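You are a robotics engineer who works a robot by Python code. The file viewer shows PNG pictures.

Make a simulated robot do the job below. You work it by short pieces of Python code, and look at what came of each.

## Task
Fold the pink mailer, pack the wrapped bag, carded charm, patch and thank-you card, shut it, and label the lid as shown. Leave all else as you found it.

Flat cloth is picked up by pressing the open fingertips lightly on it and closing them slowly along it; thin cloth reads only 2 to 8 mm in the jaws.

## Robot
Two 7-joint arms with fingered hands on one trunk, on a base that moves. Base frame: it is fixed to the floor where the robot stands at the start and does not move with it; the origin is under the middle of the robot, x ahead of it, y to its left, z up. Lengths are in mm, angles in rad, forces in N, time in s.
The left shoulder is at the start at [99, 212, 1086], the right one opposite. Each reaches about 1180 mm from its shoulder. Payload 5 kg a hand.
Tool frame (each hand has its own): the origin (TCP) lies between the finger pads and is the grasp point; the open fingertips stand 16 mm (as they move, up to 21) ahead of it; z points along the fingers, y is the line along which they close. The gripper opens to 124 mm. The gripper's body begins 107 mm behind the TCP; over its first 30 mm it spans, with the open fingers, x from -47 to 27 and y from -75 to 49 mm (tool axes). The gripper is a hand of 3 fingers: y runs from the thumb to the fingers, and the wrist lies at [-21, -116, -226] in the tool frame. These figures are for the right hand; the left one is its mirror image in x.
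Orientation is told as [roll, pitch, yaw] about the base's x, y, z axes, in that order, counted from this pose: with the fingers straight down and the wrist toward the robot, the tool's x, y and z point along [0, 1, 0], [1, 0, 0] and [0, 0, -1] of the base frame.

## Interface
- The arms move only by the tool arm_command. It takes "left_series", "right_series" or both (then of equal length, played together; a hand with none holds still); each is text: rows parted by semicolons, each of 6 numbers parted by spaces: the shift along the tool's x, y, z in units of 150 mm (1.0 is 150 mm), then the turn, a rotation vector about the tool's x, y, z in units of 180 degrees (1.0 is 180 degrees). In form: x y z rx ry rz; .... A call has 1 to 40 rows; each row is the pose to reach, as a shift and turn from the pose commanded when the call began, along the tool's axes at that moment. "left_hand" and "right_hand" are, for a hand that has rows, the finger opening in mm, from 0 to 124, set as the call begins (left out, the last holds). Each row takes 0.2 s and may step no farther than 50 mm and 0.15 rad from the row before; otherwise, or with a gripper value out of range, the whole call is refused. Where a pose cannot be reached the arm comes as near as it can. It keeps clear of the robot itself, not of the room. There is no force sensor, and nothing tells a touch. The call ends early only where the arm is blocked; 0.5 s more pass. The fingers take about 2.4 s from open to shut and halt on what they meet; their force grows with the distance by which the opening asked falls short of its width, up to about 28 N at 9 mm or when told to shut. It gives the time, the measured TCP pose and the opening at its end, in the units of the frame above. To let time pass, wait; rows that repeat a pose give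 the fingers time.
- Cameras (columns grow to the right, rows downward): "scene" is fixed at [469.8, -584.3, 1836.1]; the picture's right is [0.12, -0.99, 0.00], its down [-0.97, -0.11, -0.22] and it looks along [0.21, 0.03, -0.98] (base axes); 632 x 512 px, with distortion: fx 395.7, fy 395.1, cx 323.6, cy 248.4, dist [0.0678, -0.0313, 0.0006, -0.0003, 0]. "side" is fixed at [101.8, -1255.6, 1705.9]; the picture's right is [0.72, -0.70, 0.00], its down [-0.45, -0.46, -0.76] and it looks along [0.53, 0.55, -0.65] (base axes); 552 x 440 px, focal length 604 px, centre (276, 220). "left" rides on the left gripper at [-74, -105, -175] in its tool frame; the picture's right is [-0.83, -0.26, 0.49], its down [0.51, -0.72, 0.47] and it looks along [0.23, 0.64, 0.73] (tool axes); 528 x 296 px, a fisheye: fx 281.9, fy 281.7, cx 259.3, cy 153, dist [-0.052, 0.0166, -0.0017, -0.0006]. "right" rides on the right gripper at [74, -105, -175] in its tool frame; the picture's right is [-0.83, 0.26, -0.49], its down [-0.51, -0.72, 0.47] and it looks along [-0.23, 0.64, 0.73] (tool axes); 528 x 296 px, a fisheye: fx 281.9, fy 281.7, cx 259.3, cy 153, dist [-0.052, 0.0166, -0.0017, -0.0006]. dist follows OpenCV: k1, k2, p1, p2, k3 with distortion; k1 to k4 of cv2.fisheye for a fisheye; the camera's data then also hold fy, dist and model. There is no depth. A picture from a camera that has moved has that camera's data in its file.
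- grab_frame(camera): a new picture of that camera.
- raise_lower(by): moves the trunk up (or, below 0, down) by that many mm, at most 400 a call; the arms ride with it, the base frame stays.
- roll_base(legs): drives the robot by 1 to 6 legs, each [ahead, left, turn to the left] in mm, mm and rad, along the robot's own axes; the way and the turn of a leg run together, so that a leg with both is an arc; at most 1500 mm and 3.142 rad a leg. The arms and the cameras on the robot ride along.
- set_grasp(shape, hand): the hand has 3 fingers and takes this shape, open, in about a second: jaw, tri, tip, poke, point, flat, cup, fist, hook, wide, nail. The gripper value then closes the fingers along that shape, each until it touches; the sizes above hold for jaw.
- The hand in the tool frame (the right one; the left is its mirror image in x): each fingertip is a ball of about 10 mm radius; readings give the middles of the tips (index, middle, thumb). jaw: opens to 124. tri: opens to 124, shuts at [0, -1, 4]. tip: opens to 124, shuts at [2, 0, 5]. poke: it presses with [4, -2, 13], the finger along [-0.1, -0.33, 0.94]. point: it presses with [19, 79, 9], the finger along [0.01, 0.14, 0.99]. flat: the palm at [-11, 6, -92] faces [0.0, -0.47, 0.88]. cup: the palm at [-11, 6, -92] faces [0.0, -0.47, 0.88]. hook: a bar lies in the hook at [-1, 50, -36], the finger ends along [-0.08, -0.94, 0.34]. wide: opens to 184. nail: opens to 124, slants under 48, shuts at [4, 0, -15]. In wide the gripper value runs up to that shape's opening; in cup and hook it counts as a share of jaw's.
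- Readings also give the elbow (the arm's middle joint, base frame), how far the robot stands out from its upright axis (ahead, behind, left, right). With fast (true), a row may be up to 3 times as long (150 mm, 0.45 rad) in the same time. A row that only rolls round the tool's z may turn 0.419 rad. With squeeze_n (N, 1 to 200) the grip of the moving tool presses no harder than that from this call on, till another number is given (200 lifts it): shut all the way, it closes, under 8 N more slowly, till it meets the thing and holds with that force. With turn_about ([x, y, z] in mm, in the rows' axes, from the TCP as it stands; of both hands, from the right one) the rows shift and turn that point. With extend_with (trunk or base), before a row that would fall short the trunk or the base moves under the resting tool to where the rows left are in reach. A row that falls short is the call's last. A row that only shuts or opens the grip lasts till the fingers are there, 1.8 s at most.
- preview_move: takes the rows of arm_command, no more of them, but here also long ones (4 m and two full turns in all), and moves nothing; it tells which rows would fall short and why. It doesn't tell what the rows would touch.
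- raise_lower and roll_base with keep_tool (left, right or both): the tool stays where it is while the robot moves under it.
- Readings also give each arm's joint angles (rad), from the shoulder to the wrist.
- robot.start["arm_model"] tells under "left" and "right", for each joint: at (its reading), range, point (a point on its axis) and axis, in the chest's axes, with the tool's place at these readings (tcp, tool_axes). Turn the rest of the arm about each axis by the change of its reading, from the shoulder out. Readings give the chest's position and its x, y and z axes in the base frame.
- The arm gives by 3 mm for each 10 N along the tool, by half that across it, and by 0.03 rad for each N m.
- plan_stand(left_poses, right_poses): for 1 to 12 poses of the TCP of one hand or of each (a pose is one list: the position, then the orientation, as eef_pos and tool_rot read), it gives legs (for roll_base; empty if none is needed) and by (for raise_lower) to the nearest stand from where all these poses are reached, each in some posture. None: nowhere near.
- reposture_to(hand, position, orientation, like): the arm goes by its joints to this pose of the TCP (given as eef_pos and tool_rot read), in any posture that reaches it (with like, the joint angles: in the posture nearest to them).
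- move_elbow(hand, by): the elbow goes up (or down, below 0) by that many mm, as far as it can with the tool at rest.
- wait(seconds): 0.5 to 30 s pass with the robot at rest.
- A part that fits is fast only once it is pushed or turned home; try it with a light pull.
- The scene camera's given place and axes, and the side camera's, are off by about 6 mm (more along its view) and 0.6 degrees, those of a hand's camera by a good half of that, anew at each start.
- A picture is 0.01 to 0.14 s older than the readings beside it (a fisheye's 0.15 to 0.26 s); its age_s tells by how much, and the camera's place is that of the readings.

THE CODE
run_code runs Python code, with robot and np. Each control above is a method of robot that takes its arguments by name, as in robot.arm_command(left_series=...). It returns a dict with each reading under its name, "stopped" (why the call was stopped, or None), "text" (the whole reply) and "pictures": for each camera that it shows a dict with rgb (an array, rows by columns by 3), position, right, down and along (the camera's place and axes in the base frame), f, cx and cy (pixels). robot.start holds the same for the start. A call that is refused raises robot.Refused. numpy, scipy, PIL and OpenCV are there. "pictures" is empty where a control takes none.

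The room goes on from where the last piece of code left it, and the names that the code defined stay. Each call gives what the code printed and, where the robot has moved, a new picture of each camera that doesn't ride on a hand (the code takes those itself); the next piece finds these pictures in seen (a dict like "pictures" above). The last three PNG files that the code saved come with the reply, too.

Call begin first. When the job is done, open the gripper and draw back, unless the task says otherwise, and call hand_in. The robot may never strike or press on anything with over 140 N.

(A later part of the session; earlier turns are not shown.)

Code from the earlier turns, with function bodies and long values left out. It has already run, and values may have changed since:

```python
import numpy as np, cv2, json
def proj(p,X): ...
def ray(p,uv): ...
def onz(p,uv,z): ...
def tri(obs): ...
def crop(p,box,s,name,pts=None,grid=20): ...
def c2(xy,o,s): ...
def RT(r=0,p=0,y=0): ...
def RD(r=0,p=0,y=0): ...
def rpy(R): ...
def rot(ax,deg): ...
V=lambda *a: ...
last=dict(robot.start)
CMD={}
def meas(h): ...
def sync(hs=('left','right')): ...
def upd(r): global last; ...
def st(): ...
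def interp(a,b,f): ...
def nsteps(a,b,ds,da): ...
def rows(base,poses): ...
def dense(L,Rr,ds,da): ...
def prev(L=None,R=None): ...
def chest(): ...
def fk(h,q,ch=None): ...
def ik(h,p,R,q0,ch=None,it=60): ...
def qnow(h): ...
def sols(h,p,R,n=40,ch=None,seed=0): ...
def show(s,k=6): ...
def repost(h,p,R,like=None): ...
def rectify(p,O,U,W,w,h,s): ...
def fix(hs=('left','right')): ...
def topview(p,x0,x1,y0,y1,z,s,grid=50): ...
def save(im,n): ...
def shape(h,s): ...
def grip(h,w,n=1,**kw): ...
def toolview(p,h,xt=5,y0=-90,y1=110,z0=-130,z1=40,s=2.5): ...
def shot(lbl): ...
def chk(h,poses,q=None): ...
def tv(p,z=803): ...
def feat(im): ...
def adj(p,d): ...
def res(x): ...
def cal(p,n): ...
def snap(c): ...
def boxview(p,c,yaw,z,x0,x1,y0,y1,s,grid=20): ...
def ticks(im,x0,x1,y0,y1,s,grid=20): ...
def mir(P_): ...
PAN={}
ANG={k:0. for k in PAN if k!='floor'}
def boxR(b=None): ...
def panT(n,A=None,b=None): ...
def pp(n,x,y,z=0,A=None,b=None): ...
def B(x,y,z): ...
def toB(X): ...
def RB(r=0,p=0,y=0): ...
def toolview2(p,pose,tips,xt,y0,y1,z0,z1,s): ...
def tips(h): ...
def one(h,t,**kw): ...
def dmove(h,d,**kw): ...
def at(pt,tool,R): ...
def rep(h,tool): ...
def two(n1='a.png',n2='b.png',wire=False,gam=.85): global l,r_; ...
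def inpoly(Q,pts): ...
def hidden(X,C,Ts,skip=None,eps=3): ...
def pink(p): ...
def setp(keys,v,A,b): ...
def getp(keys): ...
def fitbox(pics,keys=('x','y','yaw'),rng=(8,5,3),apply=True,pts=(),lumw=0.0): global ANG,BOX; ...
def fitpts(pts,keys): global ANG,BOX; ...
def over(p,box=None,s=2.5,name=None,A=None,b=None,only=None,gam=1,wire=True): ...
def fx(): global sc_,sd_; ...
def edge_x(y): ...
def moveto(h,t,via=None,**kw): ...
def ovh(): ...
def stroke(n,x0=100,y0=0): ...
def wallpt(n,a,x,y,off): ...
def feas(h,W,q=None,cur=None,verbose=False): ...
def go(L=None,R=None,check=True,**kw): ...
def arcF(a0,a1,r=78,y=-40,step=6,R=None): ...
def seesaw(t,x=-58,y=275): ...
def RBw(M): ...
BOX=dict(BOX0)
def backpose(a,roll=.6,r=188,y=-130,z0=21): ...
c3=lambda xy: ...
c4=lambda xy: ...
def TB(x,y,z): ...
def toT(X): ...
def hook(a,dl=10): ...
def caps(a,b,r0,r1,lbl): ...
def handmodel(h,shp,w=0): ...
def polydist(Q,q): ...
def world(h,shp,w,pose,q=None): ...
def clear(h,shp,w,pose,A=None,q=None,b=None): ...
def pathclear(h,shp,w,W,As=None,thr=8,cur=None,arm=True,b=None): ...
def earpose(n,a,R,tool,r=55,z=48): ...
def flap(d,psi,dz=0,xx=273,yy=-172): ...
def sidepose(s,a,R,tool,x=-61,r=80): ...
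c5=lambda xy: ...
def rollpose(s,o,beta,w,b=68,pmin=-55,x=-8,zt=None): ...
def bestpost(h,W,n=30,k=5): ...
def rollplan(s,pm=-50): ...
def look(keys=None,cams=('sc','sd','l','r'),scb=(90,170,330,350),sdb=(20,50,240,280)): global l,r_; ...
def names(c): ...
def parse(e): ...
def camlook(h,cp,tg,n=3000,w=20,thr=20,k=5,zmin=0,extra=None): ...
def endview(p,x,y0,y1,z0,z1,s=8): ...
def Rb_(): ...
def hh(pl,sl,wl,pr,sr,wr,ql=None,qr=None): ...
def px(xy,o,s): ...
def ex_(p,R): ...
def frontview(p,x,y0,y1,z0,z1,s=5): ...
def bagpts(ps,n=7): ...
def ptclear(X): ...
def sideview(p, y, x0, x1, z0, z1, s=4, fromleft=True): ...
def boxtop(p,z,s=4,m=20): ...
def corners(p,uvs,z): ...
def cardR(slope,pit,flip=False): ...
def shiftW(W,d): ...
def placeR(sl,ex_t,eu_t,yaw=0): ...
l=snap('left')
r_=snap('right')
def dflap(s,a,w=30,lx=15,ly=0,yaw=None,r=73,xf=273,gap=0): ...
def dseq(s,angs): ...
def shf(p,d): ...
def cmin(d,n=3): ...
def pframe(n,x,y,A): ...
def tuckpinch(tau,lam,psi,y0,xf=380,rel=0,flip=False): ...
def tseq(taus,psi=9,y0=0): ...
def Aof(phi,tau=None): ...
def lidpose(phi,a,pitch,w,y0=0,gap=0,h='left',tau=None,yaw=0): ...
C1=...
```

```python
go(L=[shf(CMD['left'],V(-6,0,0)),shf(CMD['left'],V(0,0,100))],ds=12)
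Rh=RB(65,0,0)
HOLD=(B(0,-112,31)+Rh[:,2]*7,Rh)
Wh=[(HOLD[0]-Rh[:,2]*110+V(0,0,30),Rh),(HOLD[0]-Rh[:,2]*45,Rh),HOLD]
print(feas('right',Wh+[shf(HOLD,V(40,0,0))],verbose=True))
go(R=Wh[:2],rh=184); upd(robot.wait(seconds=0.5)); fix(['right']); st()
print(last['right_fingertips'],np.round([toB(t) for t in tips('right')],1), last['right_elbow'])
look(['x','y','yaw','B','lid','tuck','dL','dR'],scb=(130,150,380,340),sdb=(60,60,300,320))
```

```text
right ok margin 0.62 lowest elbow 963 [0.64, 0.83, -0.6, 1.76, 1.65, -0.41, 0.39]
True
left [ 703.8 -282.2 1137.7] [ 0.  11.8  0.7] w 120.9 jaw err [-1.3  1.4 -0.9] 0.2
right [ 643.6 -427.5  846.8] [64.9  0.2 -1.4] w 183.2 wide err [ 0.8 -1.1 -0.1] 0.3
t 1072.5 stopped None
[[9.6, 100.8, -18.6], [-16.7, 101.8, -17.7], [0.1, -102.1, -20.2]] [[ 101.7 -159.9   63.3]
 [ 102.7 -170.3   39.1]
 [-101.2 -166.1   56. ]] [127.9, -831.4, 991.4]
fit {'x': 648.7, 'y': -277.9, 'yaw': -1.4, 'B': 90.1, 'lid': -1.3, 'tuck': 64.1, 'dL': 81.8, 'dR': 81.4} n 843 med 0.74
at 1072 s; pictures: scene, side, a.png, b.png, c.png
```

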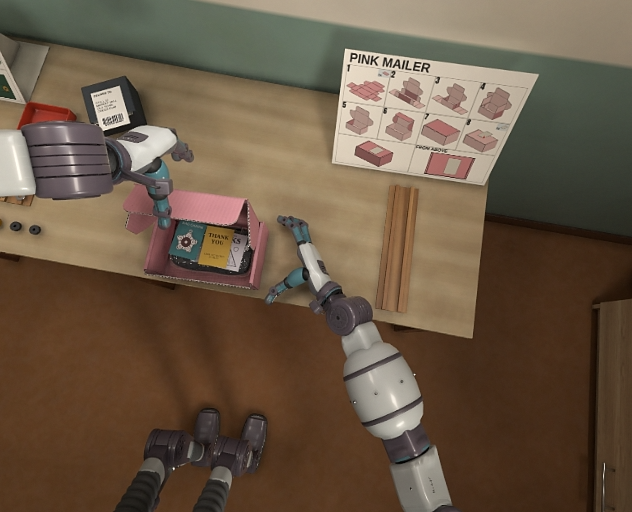

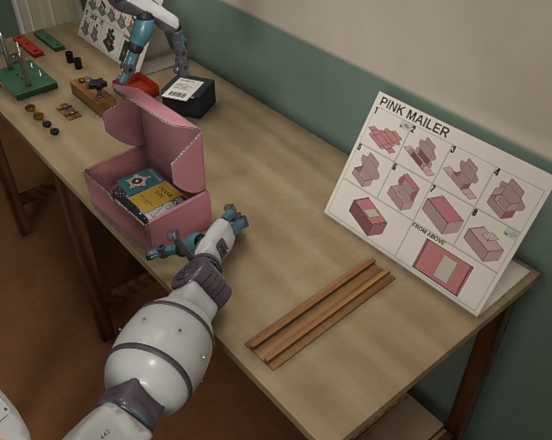

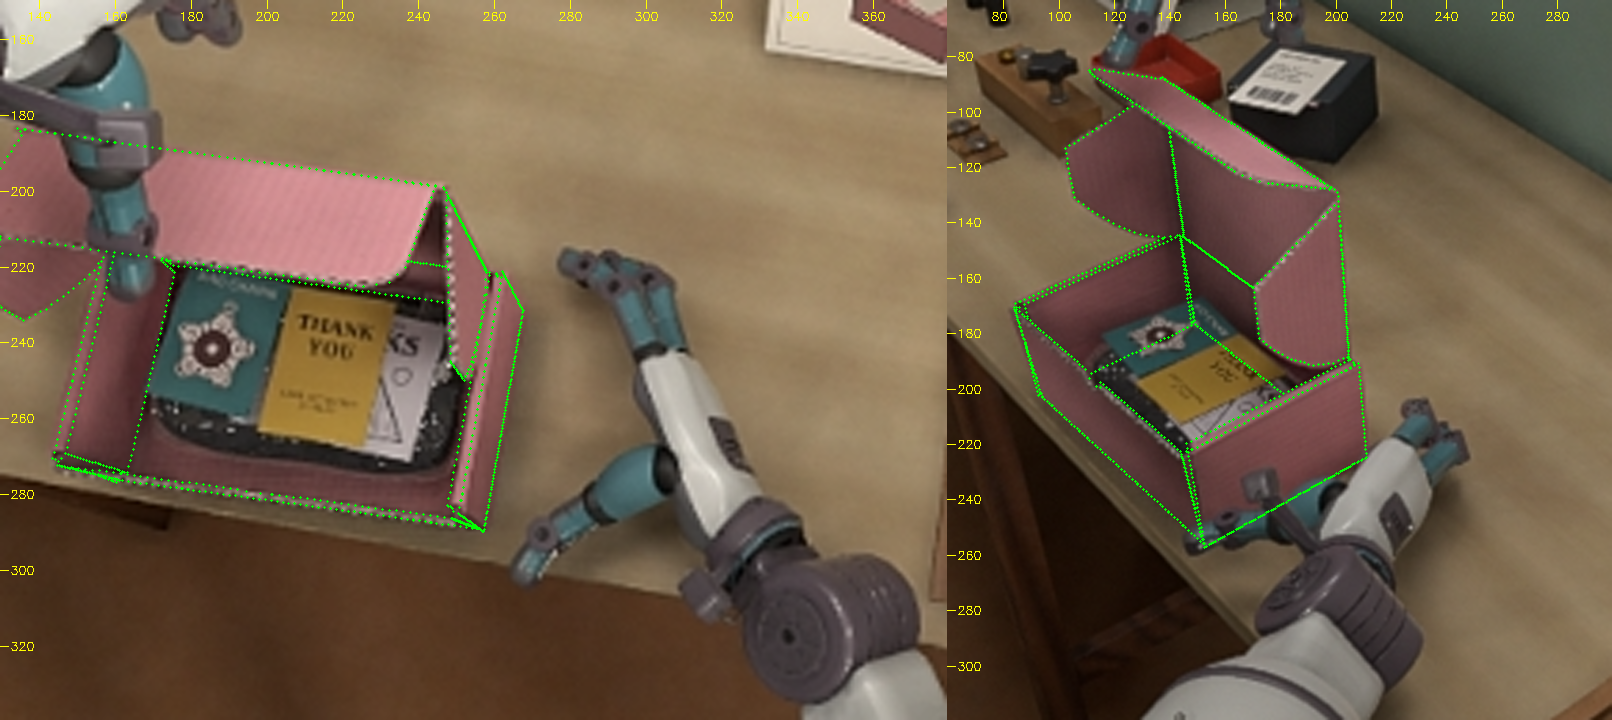

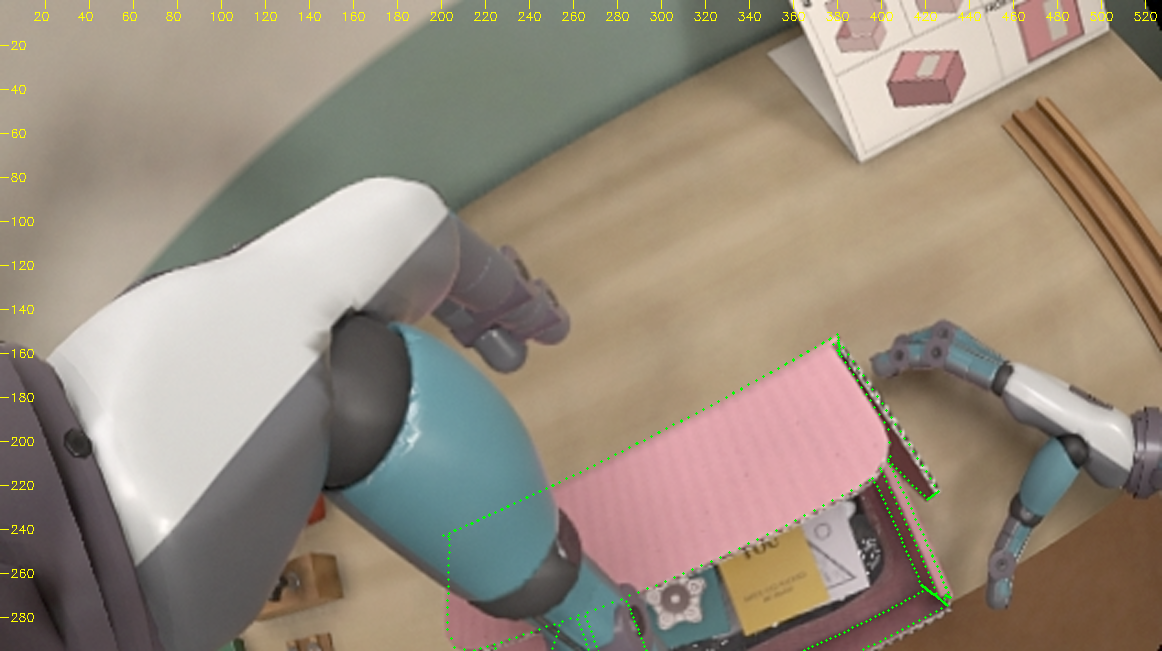

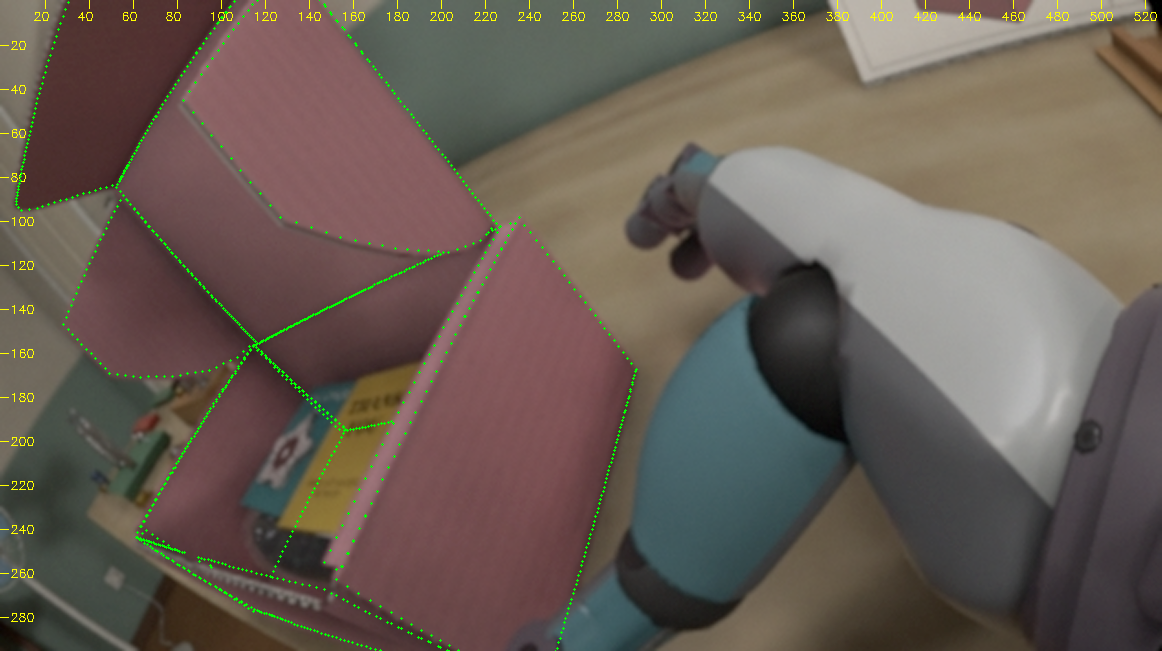

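```python
BOX['c'][:2]=(647.5,-279.5);BOX['yaw']=-1.5
Rh=RB(65,0,0); HOLD=(B(0,-114,31)+Rh[:,2]*7,Rh)
go(R=[HOLD],ds=8,hold=1)
print(np.round([toB(t) for t in tips('right')],1))
grip('right',130,n=3,squeeze_n=5)
print(last['right_width'],last['right_fingertips'],np.round([toB(t) for t in tips('right')],1))
H2=(HOLD[0]+V(40,0,0),rot(V(0,0,1),1.5)@Rh)
go(R=[H2],ds=5,hold=1)
BOX['c'][0]+=40
st(); print(last['right_width'],last['right_fingertips'])
look(['x','y','yaw','B','lid','tuck','dL','dR'],scb=(110,130,340,320),sdb=(60,50,300,300))
```

```text
[[ 102.9 -121.1   46. ]
 [ 103.9 -131.3   21.8]
 [-102.  -126.5   38.4]]
160.8 [[8.6, 82.4, -3.7], [-15.7, 82.9, -2.9], [-0.8, -92.6, -9.9]] [[  84.3 -107.5   38.7]
 [  84.7 -117.1   16.4]
 [ -90.7 -117.5   33.3]]
left [ 703.8 -282.2 1137.7] [ 0.  11.8  0.7] w 120.9 jaw err [-1.3  1.4 -0.9] 0.2
right [ 685.  -386.9  827.9] [65.  -0.1  0.2] w 160.2 wide err [0.3 0.2 0.1] 0.2
t 1077.5 stopped None
160.2 [[8.6, 80.9, -4.0], [-15.9, 82.7, -1.6], [-0.8, -92.6, -9.9]]
fit {'x': 683.4, 'y': -260.5, 'yaw': 0.5, 'B': 94.0, 'lid': -3.2, 'tuck': 59.3, 'dL': 79.5, 'dR': 78.7} n 638 med 0.62
at 1078 s; pictures: scene, side, a.png, b.png, c.png
```

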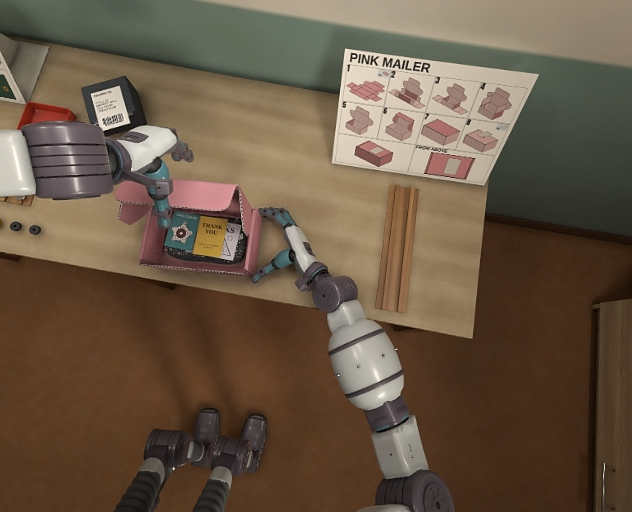

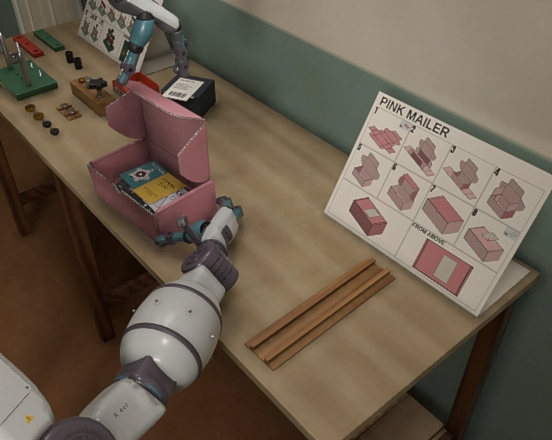

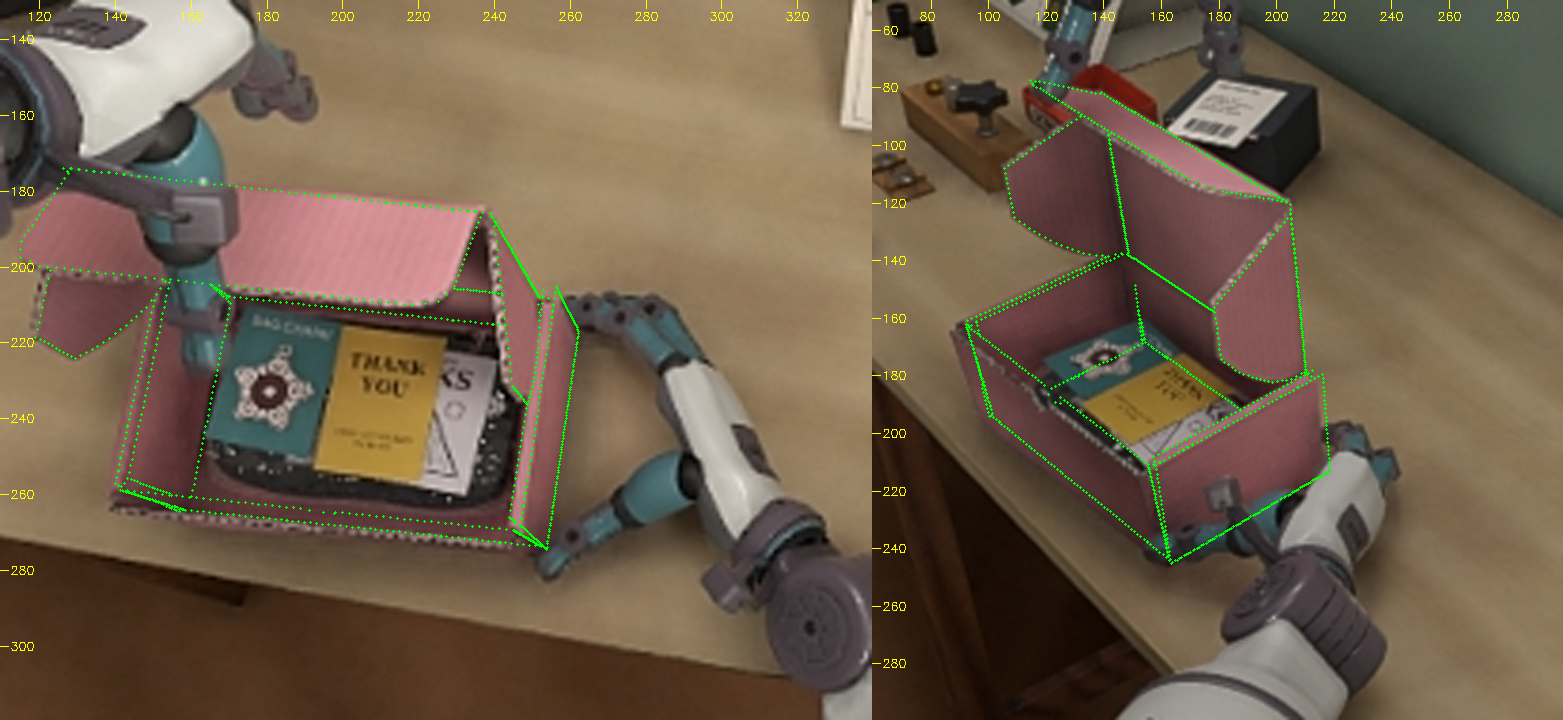

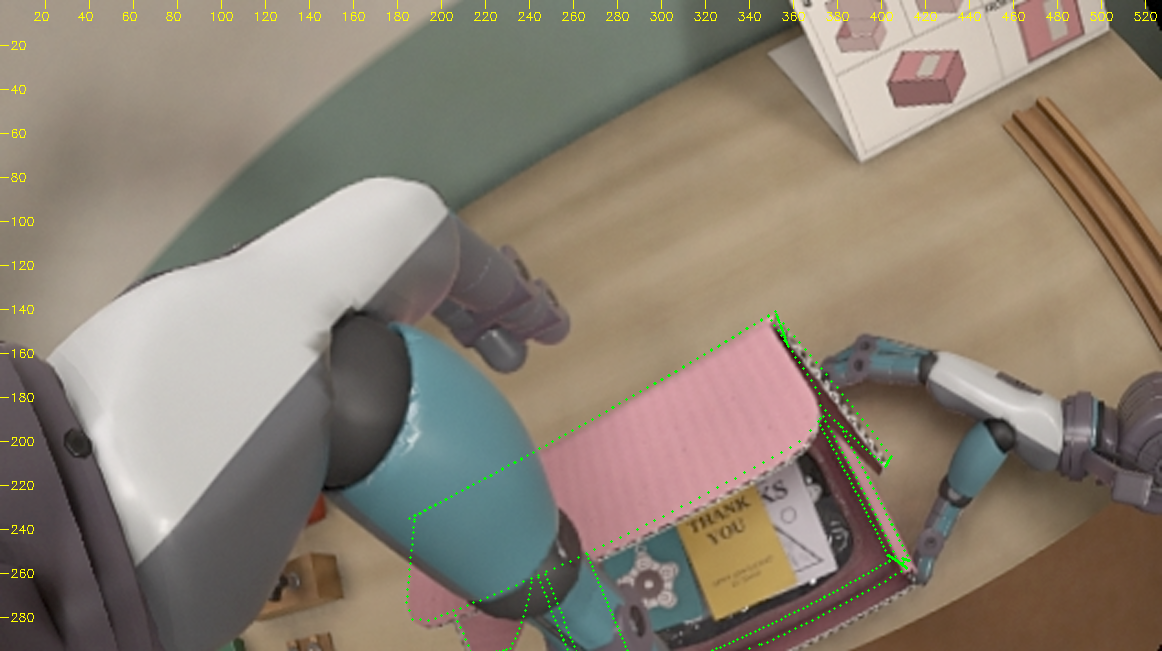

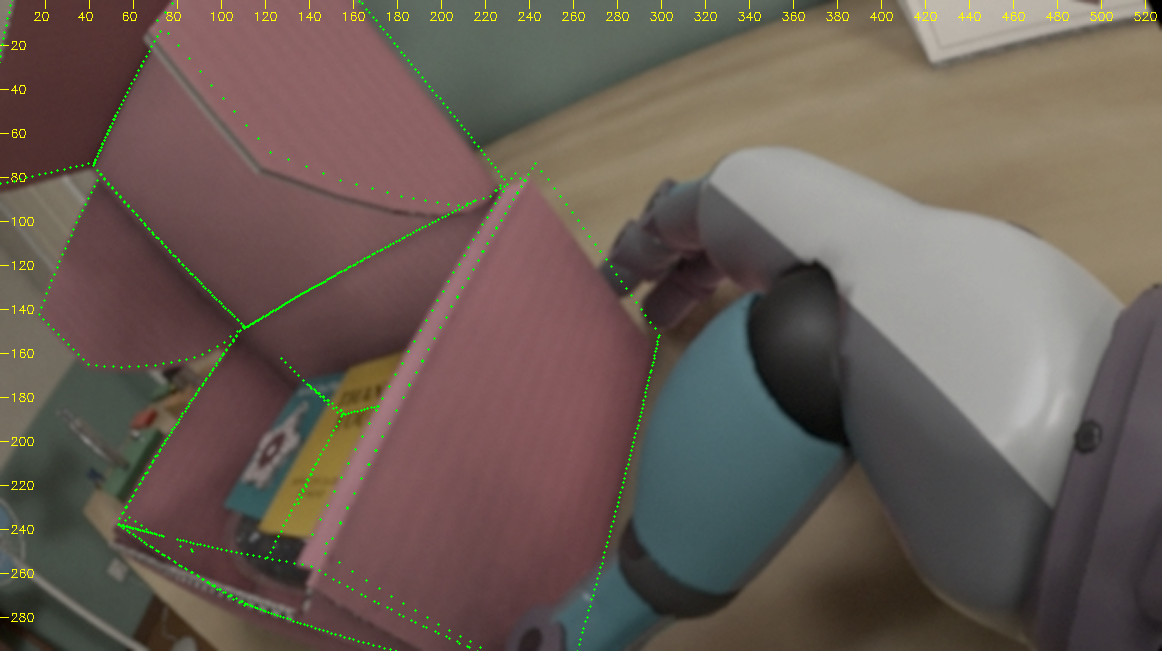

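```python
ANG.update(B=90,lid=-1,tuck=64,F=87); BOX['c'][0]=679; BOX['ry']=-3
fitbox([sc_,sd_,l,r_],['x','y','z','yaw','ry','rx','lid','tuck','dL','dR'])
fitbox([sc_,sd_,l,r_],['x','y','z','yaw','ry','rx','F','B','lid','tuck','dL','dR'])
print(np.round([toB(t) for t in tips('right')],1))
over(sd_,(70,60,260,280),5,'a.png'); over(sc_,(110,150,310,300),6,'b.png'); over(r_,None,2.2,'c.png')
```

```text
fit {'x': 674.1, 'y': -260.1, 'z': 801.5, 'yaw': 0.9, 'ry': -0.2, 'rx': -0.2, 'lid': -0.3, 'tuck': 65.5, 'dL': 81.0, 'dR': 80.8} n 741 med 0.7
fit {'x': 676.8, 'y': -258.9, 'z': 801.2, 'yaw': 0.9, 'ry': -0.2, 'rx': -0.0, 'F': 84.2, 'B': 90.3, 'lid': 0.2, 'tuck': 64.3, 'dL': 81.3, 'dR': 81.0} n 759 med 0.84
[[  87.1 -129.2   37.7]
 [  88.8 -137.3   14.4]
 [ -86.5 -136.2   31.5]]
at 1078 s; pictures: a.png, b.png, c.png
```

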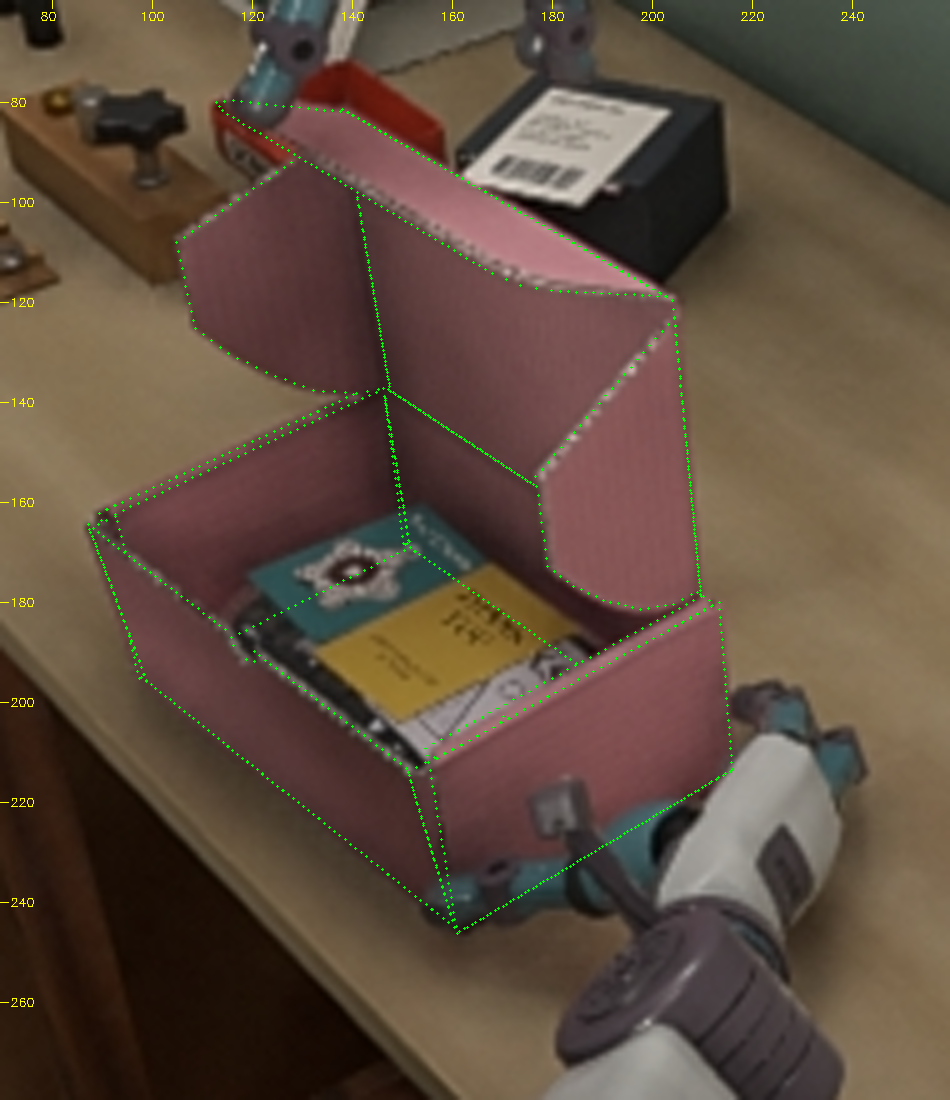

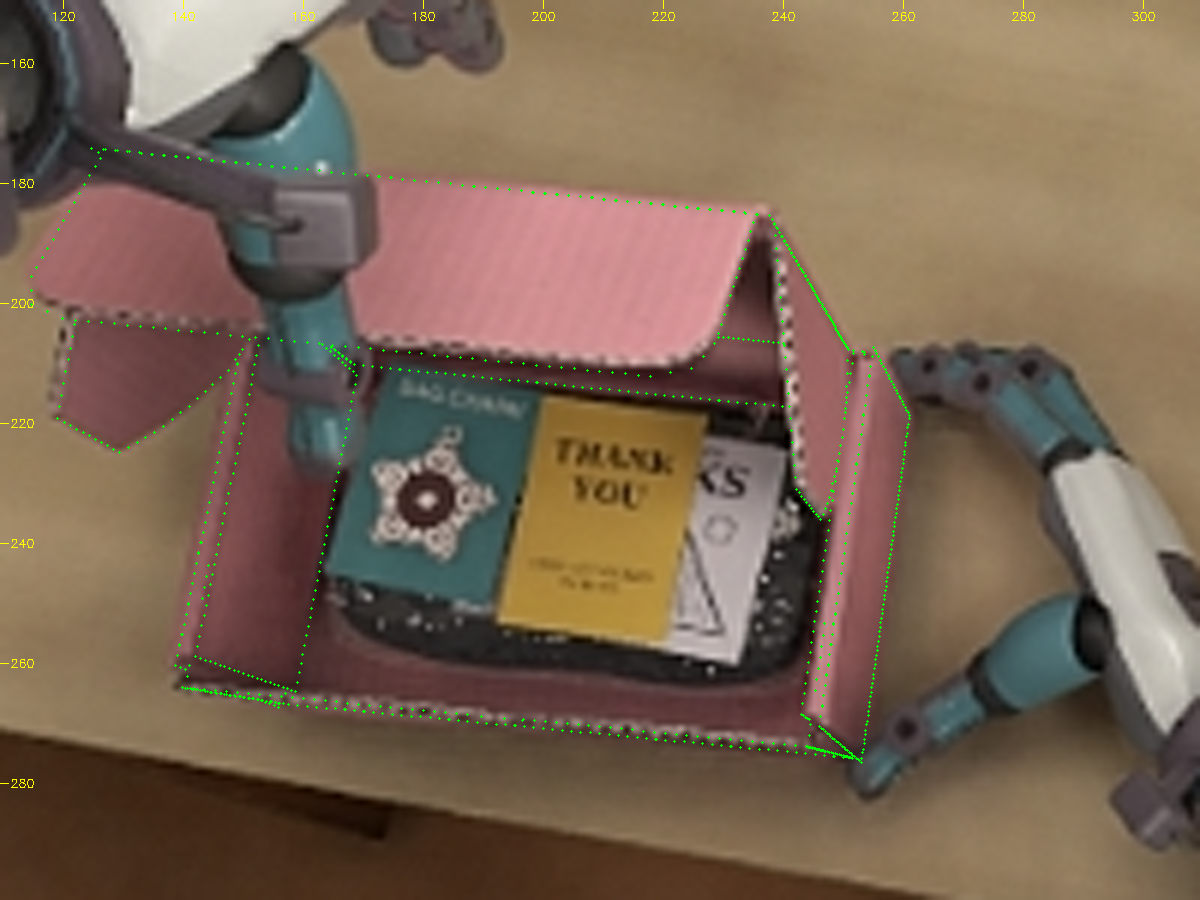

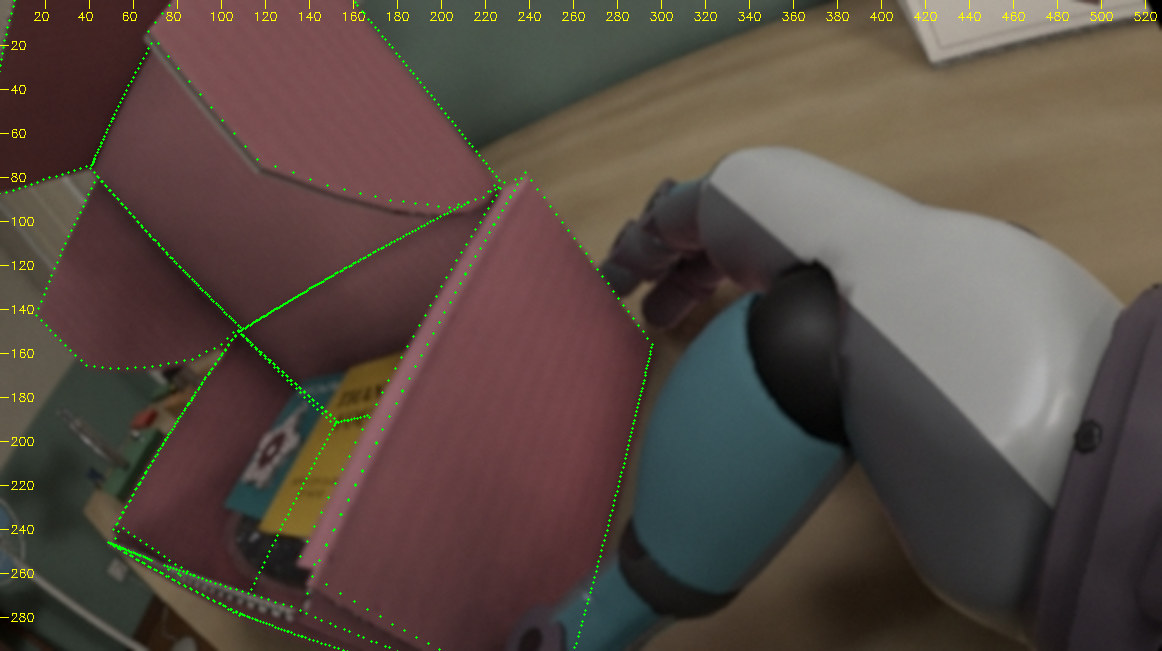

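```python
BOX['c'][:]=(676,-259.5,801);BOX['ry']=0;BOX['rx']=0;BOX['yaw']=0.9
grip('right',184,n=1,squeeze_n=200)
c=CMD['right']; go(R=[(c[0]-c[1][:,2]*25+V(0,0,20),c[1])],ds=10,hold=1)
ANG.update(B=90,lid=0,F=86)
look(['x','y','yaw','F','B','lid','tuck','dL','dR'],scb=(110,130,340,320),sdb=(60,50,300,300))
def backstop(gap,y=-110,z=80):
    R=RB(65,0,20); xw=77.5+z/np.tan(np.radians(ANG['B']))+1
    return (B(xw+10+gap,y,z)-R@V(9.3,101,-18.5),R)
Wb=[shf(backstop(20),V(0,-30,0)),backstop(12),backstop(1.5)]
print(feas('right',Wb,verbose=True))
```

```text
fit {'x': 678.9, 'y': -258.6, 'yaw': 1.1, 'F': 84.4, 'B': 90.3, 'lid': 0.7, 'tuck': 63.7, 'dL': 81.1, 'dR': 82.0} n 797 med 0.81
right ok margin 0.80 lowest elbow 962 [0.79, 0.78, -0.55, 1.61, 1.97, -0.9, 0.02]
True
at 1080 s; pictures: scene, side, a.png, b.png, c.png
```

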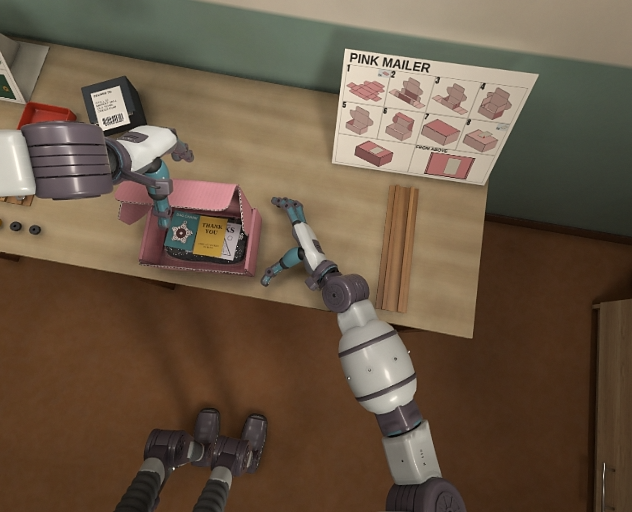

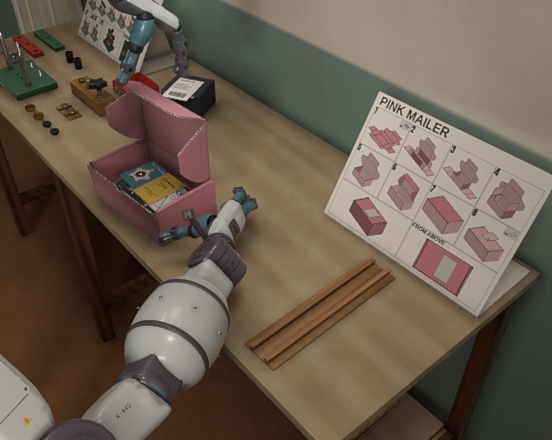

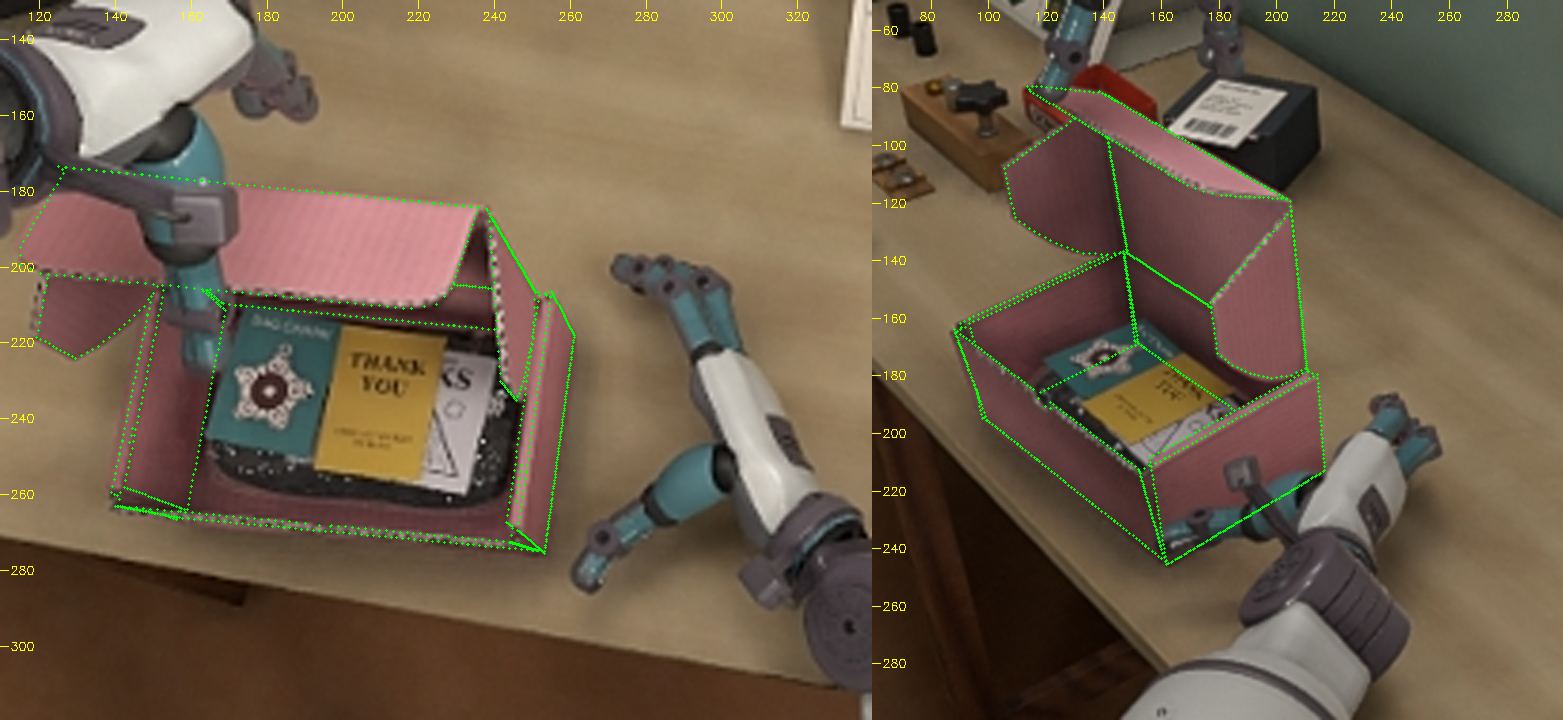

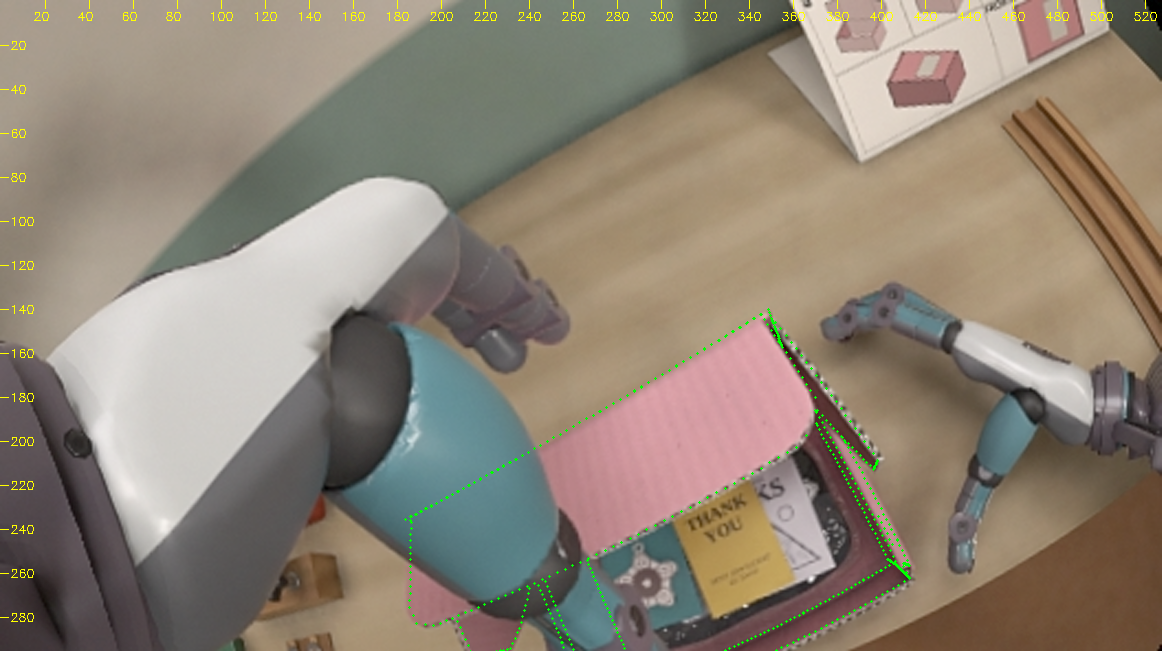

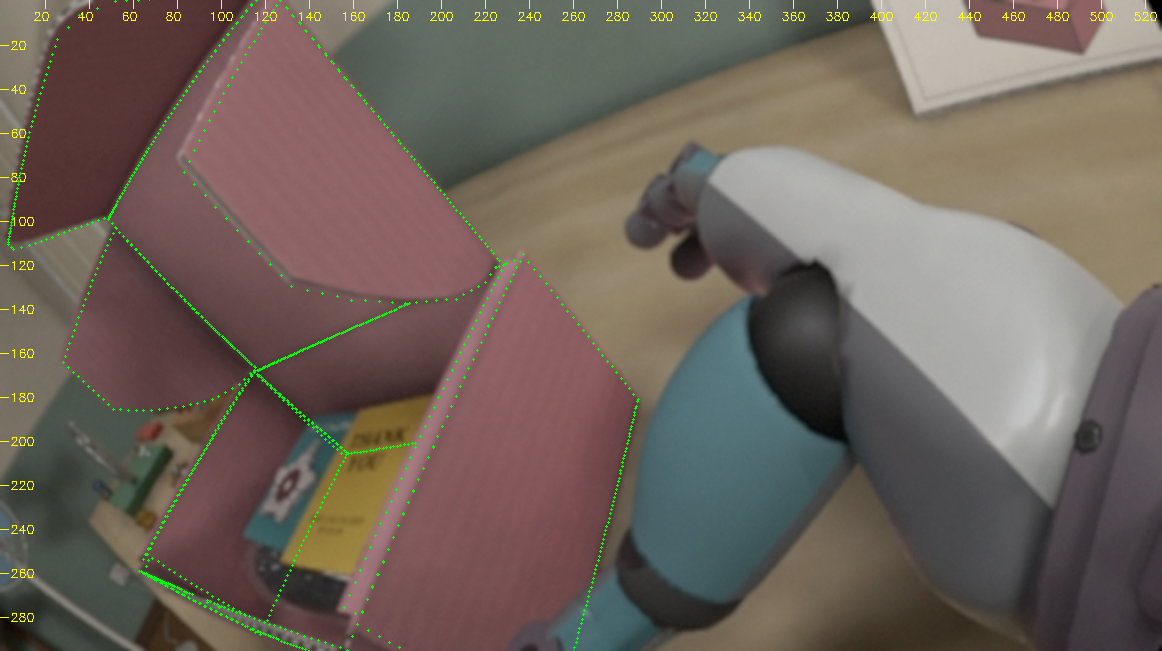

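```python
BOX['c'][:]=(677.5,-259,801);BOX['yaw']=1.0;ANG.update(B=90,lid=0.3,F=85.5,tuck=64)
Wb=[shf(backstop(20),V(0,-30,0)),backstop(12),backstop(2)]
go(R=Wb[:2],ds=12,hold=1); fix(['right']); go(R=Wb[2:],ds=4,hold=1)
print(np.round([toB(t) for t in tips('right')],1))
WP=70
def thumbpose(phi,tau,d,pitch,y0=-45,gap=0,w=None):
    w=WP if w is None else w
    A=Aof(phi,tau); R=RB(0,pitch,0)
    P=pp('tuck',326+d,y0,-11-gap,A)
    return (P-R@V(0,-(11+w/2),3.5),R),A
PATH=[(89.7,64,58,5),(85,69,57,4),(80,73,57,3),(75,75,56,2),(70,76,55,1),(65,77,55,0),(60,78,54,-2),(55,80,53,-4),(50,83,52,-6),(45,88,51,-9),(41,95,50,-12),(37,101,49,-14),(33,102,48,-16),(29,102,48,-18),(25,102,47,-20)]
C2=[thumbpose(*p) for p in PATH]
st0=thumbpose(*PATH[0],gap=15)[0]
print(feas('left',[shf(st0,V(0,0,40)),st0]+[c[0] for c in C2],verbose=True))
for p,c in zip(PATH,C2):
    tip=toB(pp('tuck',405,-45,0,c[1]))
    print(p,np.round(toB(c[0][0])),'tip',np.round(tip[[0,2]],1),cmin({k:v for k,v in clear('left','jaw',WP,c[0],c[1]).items() if k!=('thumbtip','tuck')},3),round(float(hh(c[0],'jaw',WP,CMD['right'],'jaw',124)[0])))
print('rim',toB(pp('F',PAN['F']['poly'][:,0].min() if isinstance(PAN['F'],dict) and 'poly' in PAN['F'] else -174.5,-45,0)))
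```

```text
[[  91.1 -110.8   80. ]
 [  96.3 -119.8   57.5]
 [ -99.5 -183.2   71.1]]
left ok margin 0.27 lowest elbow 1397 [2.27, 0.22, -2.29, 2.18, 0.52, -1.45, 2.33]
True
(89.7, 64, 58, 5) [ 75. -45. 284.] tip [  5.5 284. ] [('thumb2', 'tuck', 13.5), ('indextip', 'tuck', 39.1), ('middletip', 'tuck', 39.1)] 191
(85, 69, 57, 4) [ 59. -45. 276.] tip [-11.6 270.9] [('thumb2', 'tuck', 15.1), ('middletip', 'tuck', 32.1), ('middletip', 'lid', 32.1)] 181
(80, 73, 57, 3) [ 42. -45. 266.] tip [-27.2 257. ] [('thumb2', 'tuck', 16.1), ('indextip', 'lid', 26.4), ('indextip', 'tuck', 26.4)] 170
(75, 75, 56, 2) [ 28. -45. 257.] tip [-40.7 244.5] [('thumb2', 'tuck', 16.7), ('indextip', 'lid', 24.3), ('middletip', 'lid', 24.3)] 162
(70, 76, 55, 1) [ 16. -45. 248.] tip [-52.9 232.3] [('thumb2', 'tuck', 17.0), ('middletip', 'lid', 22.7), ('indextip', 'lid', 22.7)] 154
(65, 77, 55, 0) [  3. -45. 238.] tip [-63.8 219.1] [('thumb2', 'tuck', 17.1), ('middletip', 'lid', 19.7), ('indextip', 'lid', 19.7)] 147
(60, 78, 54, -2) [ -7. -45. 228.] tip [-73.4 205. ] [('thumb2', 'tuck', 17.2), ('middletip', 'lid', 18.1), ('indextip', 'lid', 18.1)] 140
(55, 80, 53, -4) [-16. -45. 217.] tip [-81.  188.9] [('middletip', 'lid', 15.9), ('indextip', 'lid', 15.9), ('thumb2', 'tuck', 17.1)] 134
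(50, 83, 52, -6) [-24. -45. 203.] tip [-86.1 171.2] [('indextip', 'lid', 13.3), ('middletip', 'lid', 13.3), ('thumb2', 'tuck', 16.8)] 125
(45, 88, 51, -9) [-30. -45. 189.] tip [-87.4 151.4] [('middletip', 'lid', 11.2), ('indextip', 'lid', 11.2), ('thumb2', 'tuck', 16.1)] 117
(41, 95, 50, -12) [-31. -45. 177.] tip [-83.3 133.7] [('middletip', 'lid', 10.0), ('indextip', 'lid', 10.0), ('thumb2', 'tuck', 15.1)] 109
(37, 101, 49, -14) [-31. -45. 165.] tip [-78.1 118.4] [('indextip', 'lid', 8.6), ('middletip', 'lid', 8.6), ('thumb2', 'tuck', 13.7)] 100
(33, 102, 48, -16) [-34. -45. 156.] tip [-77.9 107. ] [('indextip', 'lid', 7.5), ('middletip', 'lid', 7.5), ('thumb2', 'tuck', 13.1)] 95
(29, 102, 48, -18) [-37. -45. 147.] tip [-78.1  96.1] [('indextip', 'lid', 5.3), ('middletip', 'lid', 5.3), ('thumb2', 'tuck', 12.7)] 90
(25, 102, 47, -20) [-39. -45. 138.] tip [-77.6  85.3] [('indextip', 'lid', 4.0), ('middletip', 'lid', 4.0), ('thumbtip', 'F', 10.5)] 86
rim [-85.1 -45.   97.9]
at 1083 s; pictures: scene, side
```

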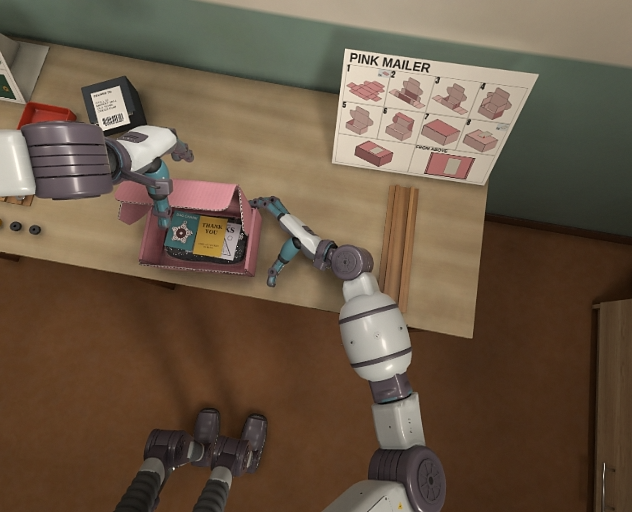

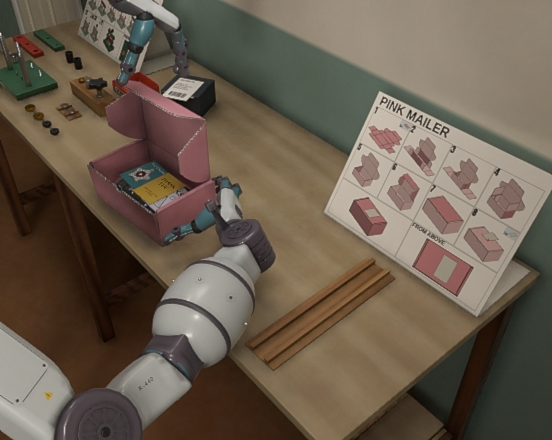

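```python
go(L=[shf(st0,V(0,0,45))],lh=WP,hold=2); upd(robot.wait(seconds=0.5)); fix(['left'])
print(last['left_fingertips'])
go(L=[st0],ds=12)
go(L=[c[0] for c in C2[:5]],ds=5,da=0.05,hold=2)
st(); print(last['left_fingertips'])
ANG.update(C2[4][1])
look(['x','y','yaw','B','lid','tuck','dL','dR'],scb=(110,130,340,320),sdb=(60,50,300,300))
```

```text
[[-8.0, 45.2, 4.3], [16.5, 45.7, 5.3], [-0.1, -45.6, 4.0]]
left [ 695.1 -304.3 1047.2] [-0.1  1.   1.1] w 71.2 jaw err [ 0.9 -0.6 -1.1] 0.2
right [ 670.7 -390.3  864. ] [65.3  0.2 20.9] w 183.7 wide err [-0.3  1.3  0.4] 0.3
t 1091.5 stopped None
[[-8.0, 45.2, 4.3], [16.5, 45.7, 5.3], [-0.5, -46.9, 4.8]]
fit {'x': 675.3, 'y': -260.0, 'yaw': 1.1, 'B': 90.5, 'lid': 12.7, 'tuck': 88.0, 'dL': 81.6, 'dR': 80.7} n 586 med 0.7
at 1092 s; pictures: scene, side, a.png, b.png, c.png
```

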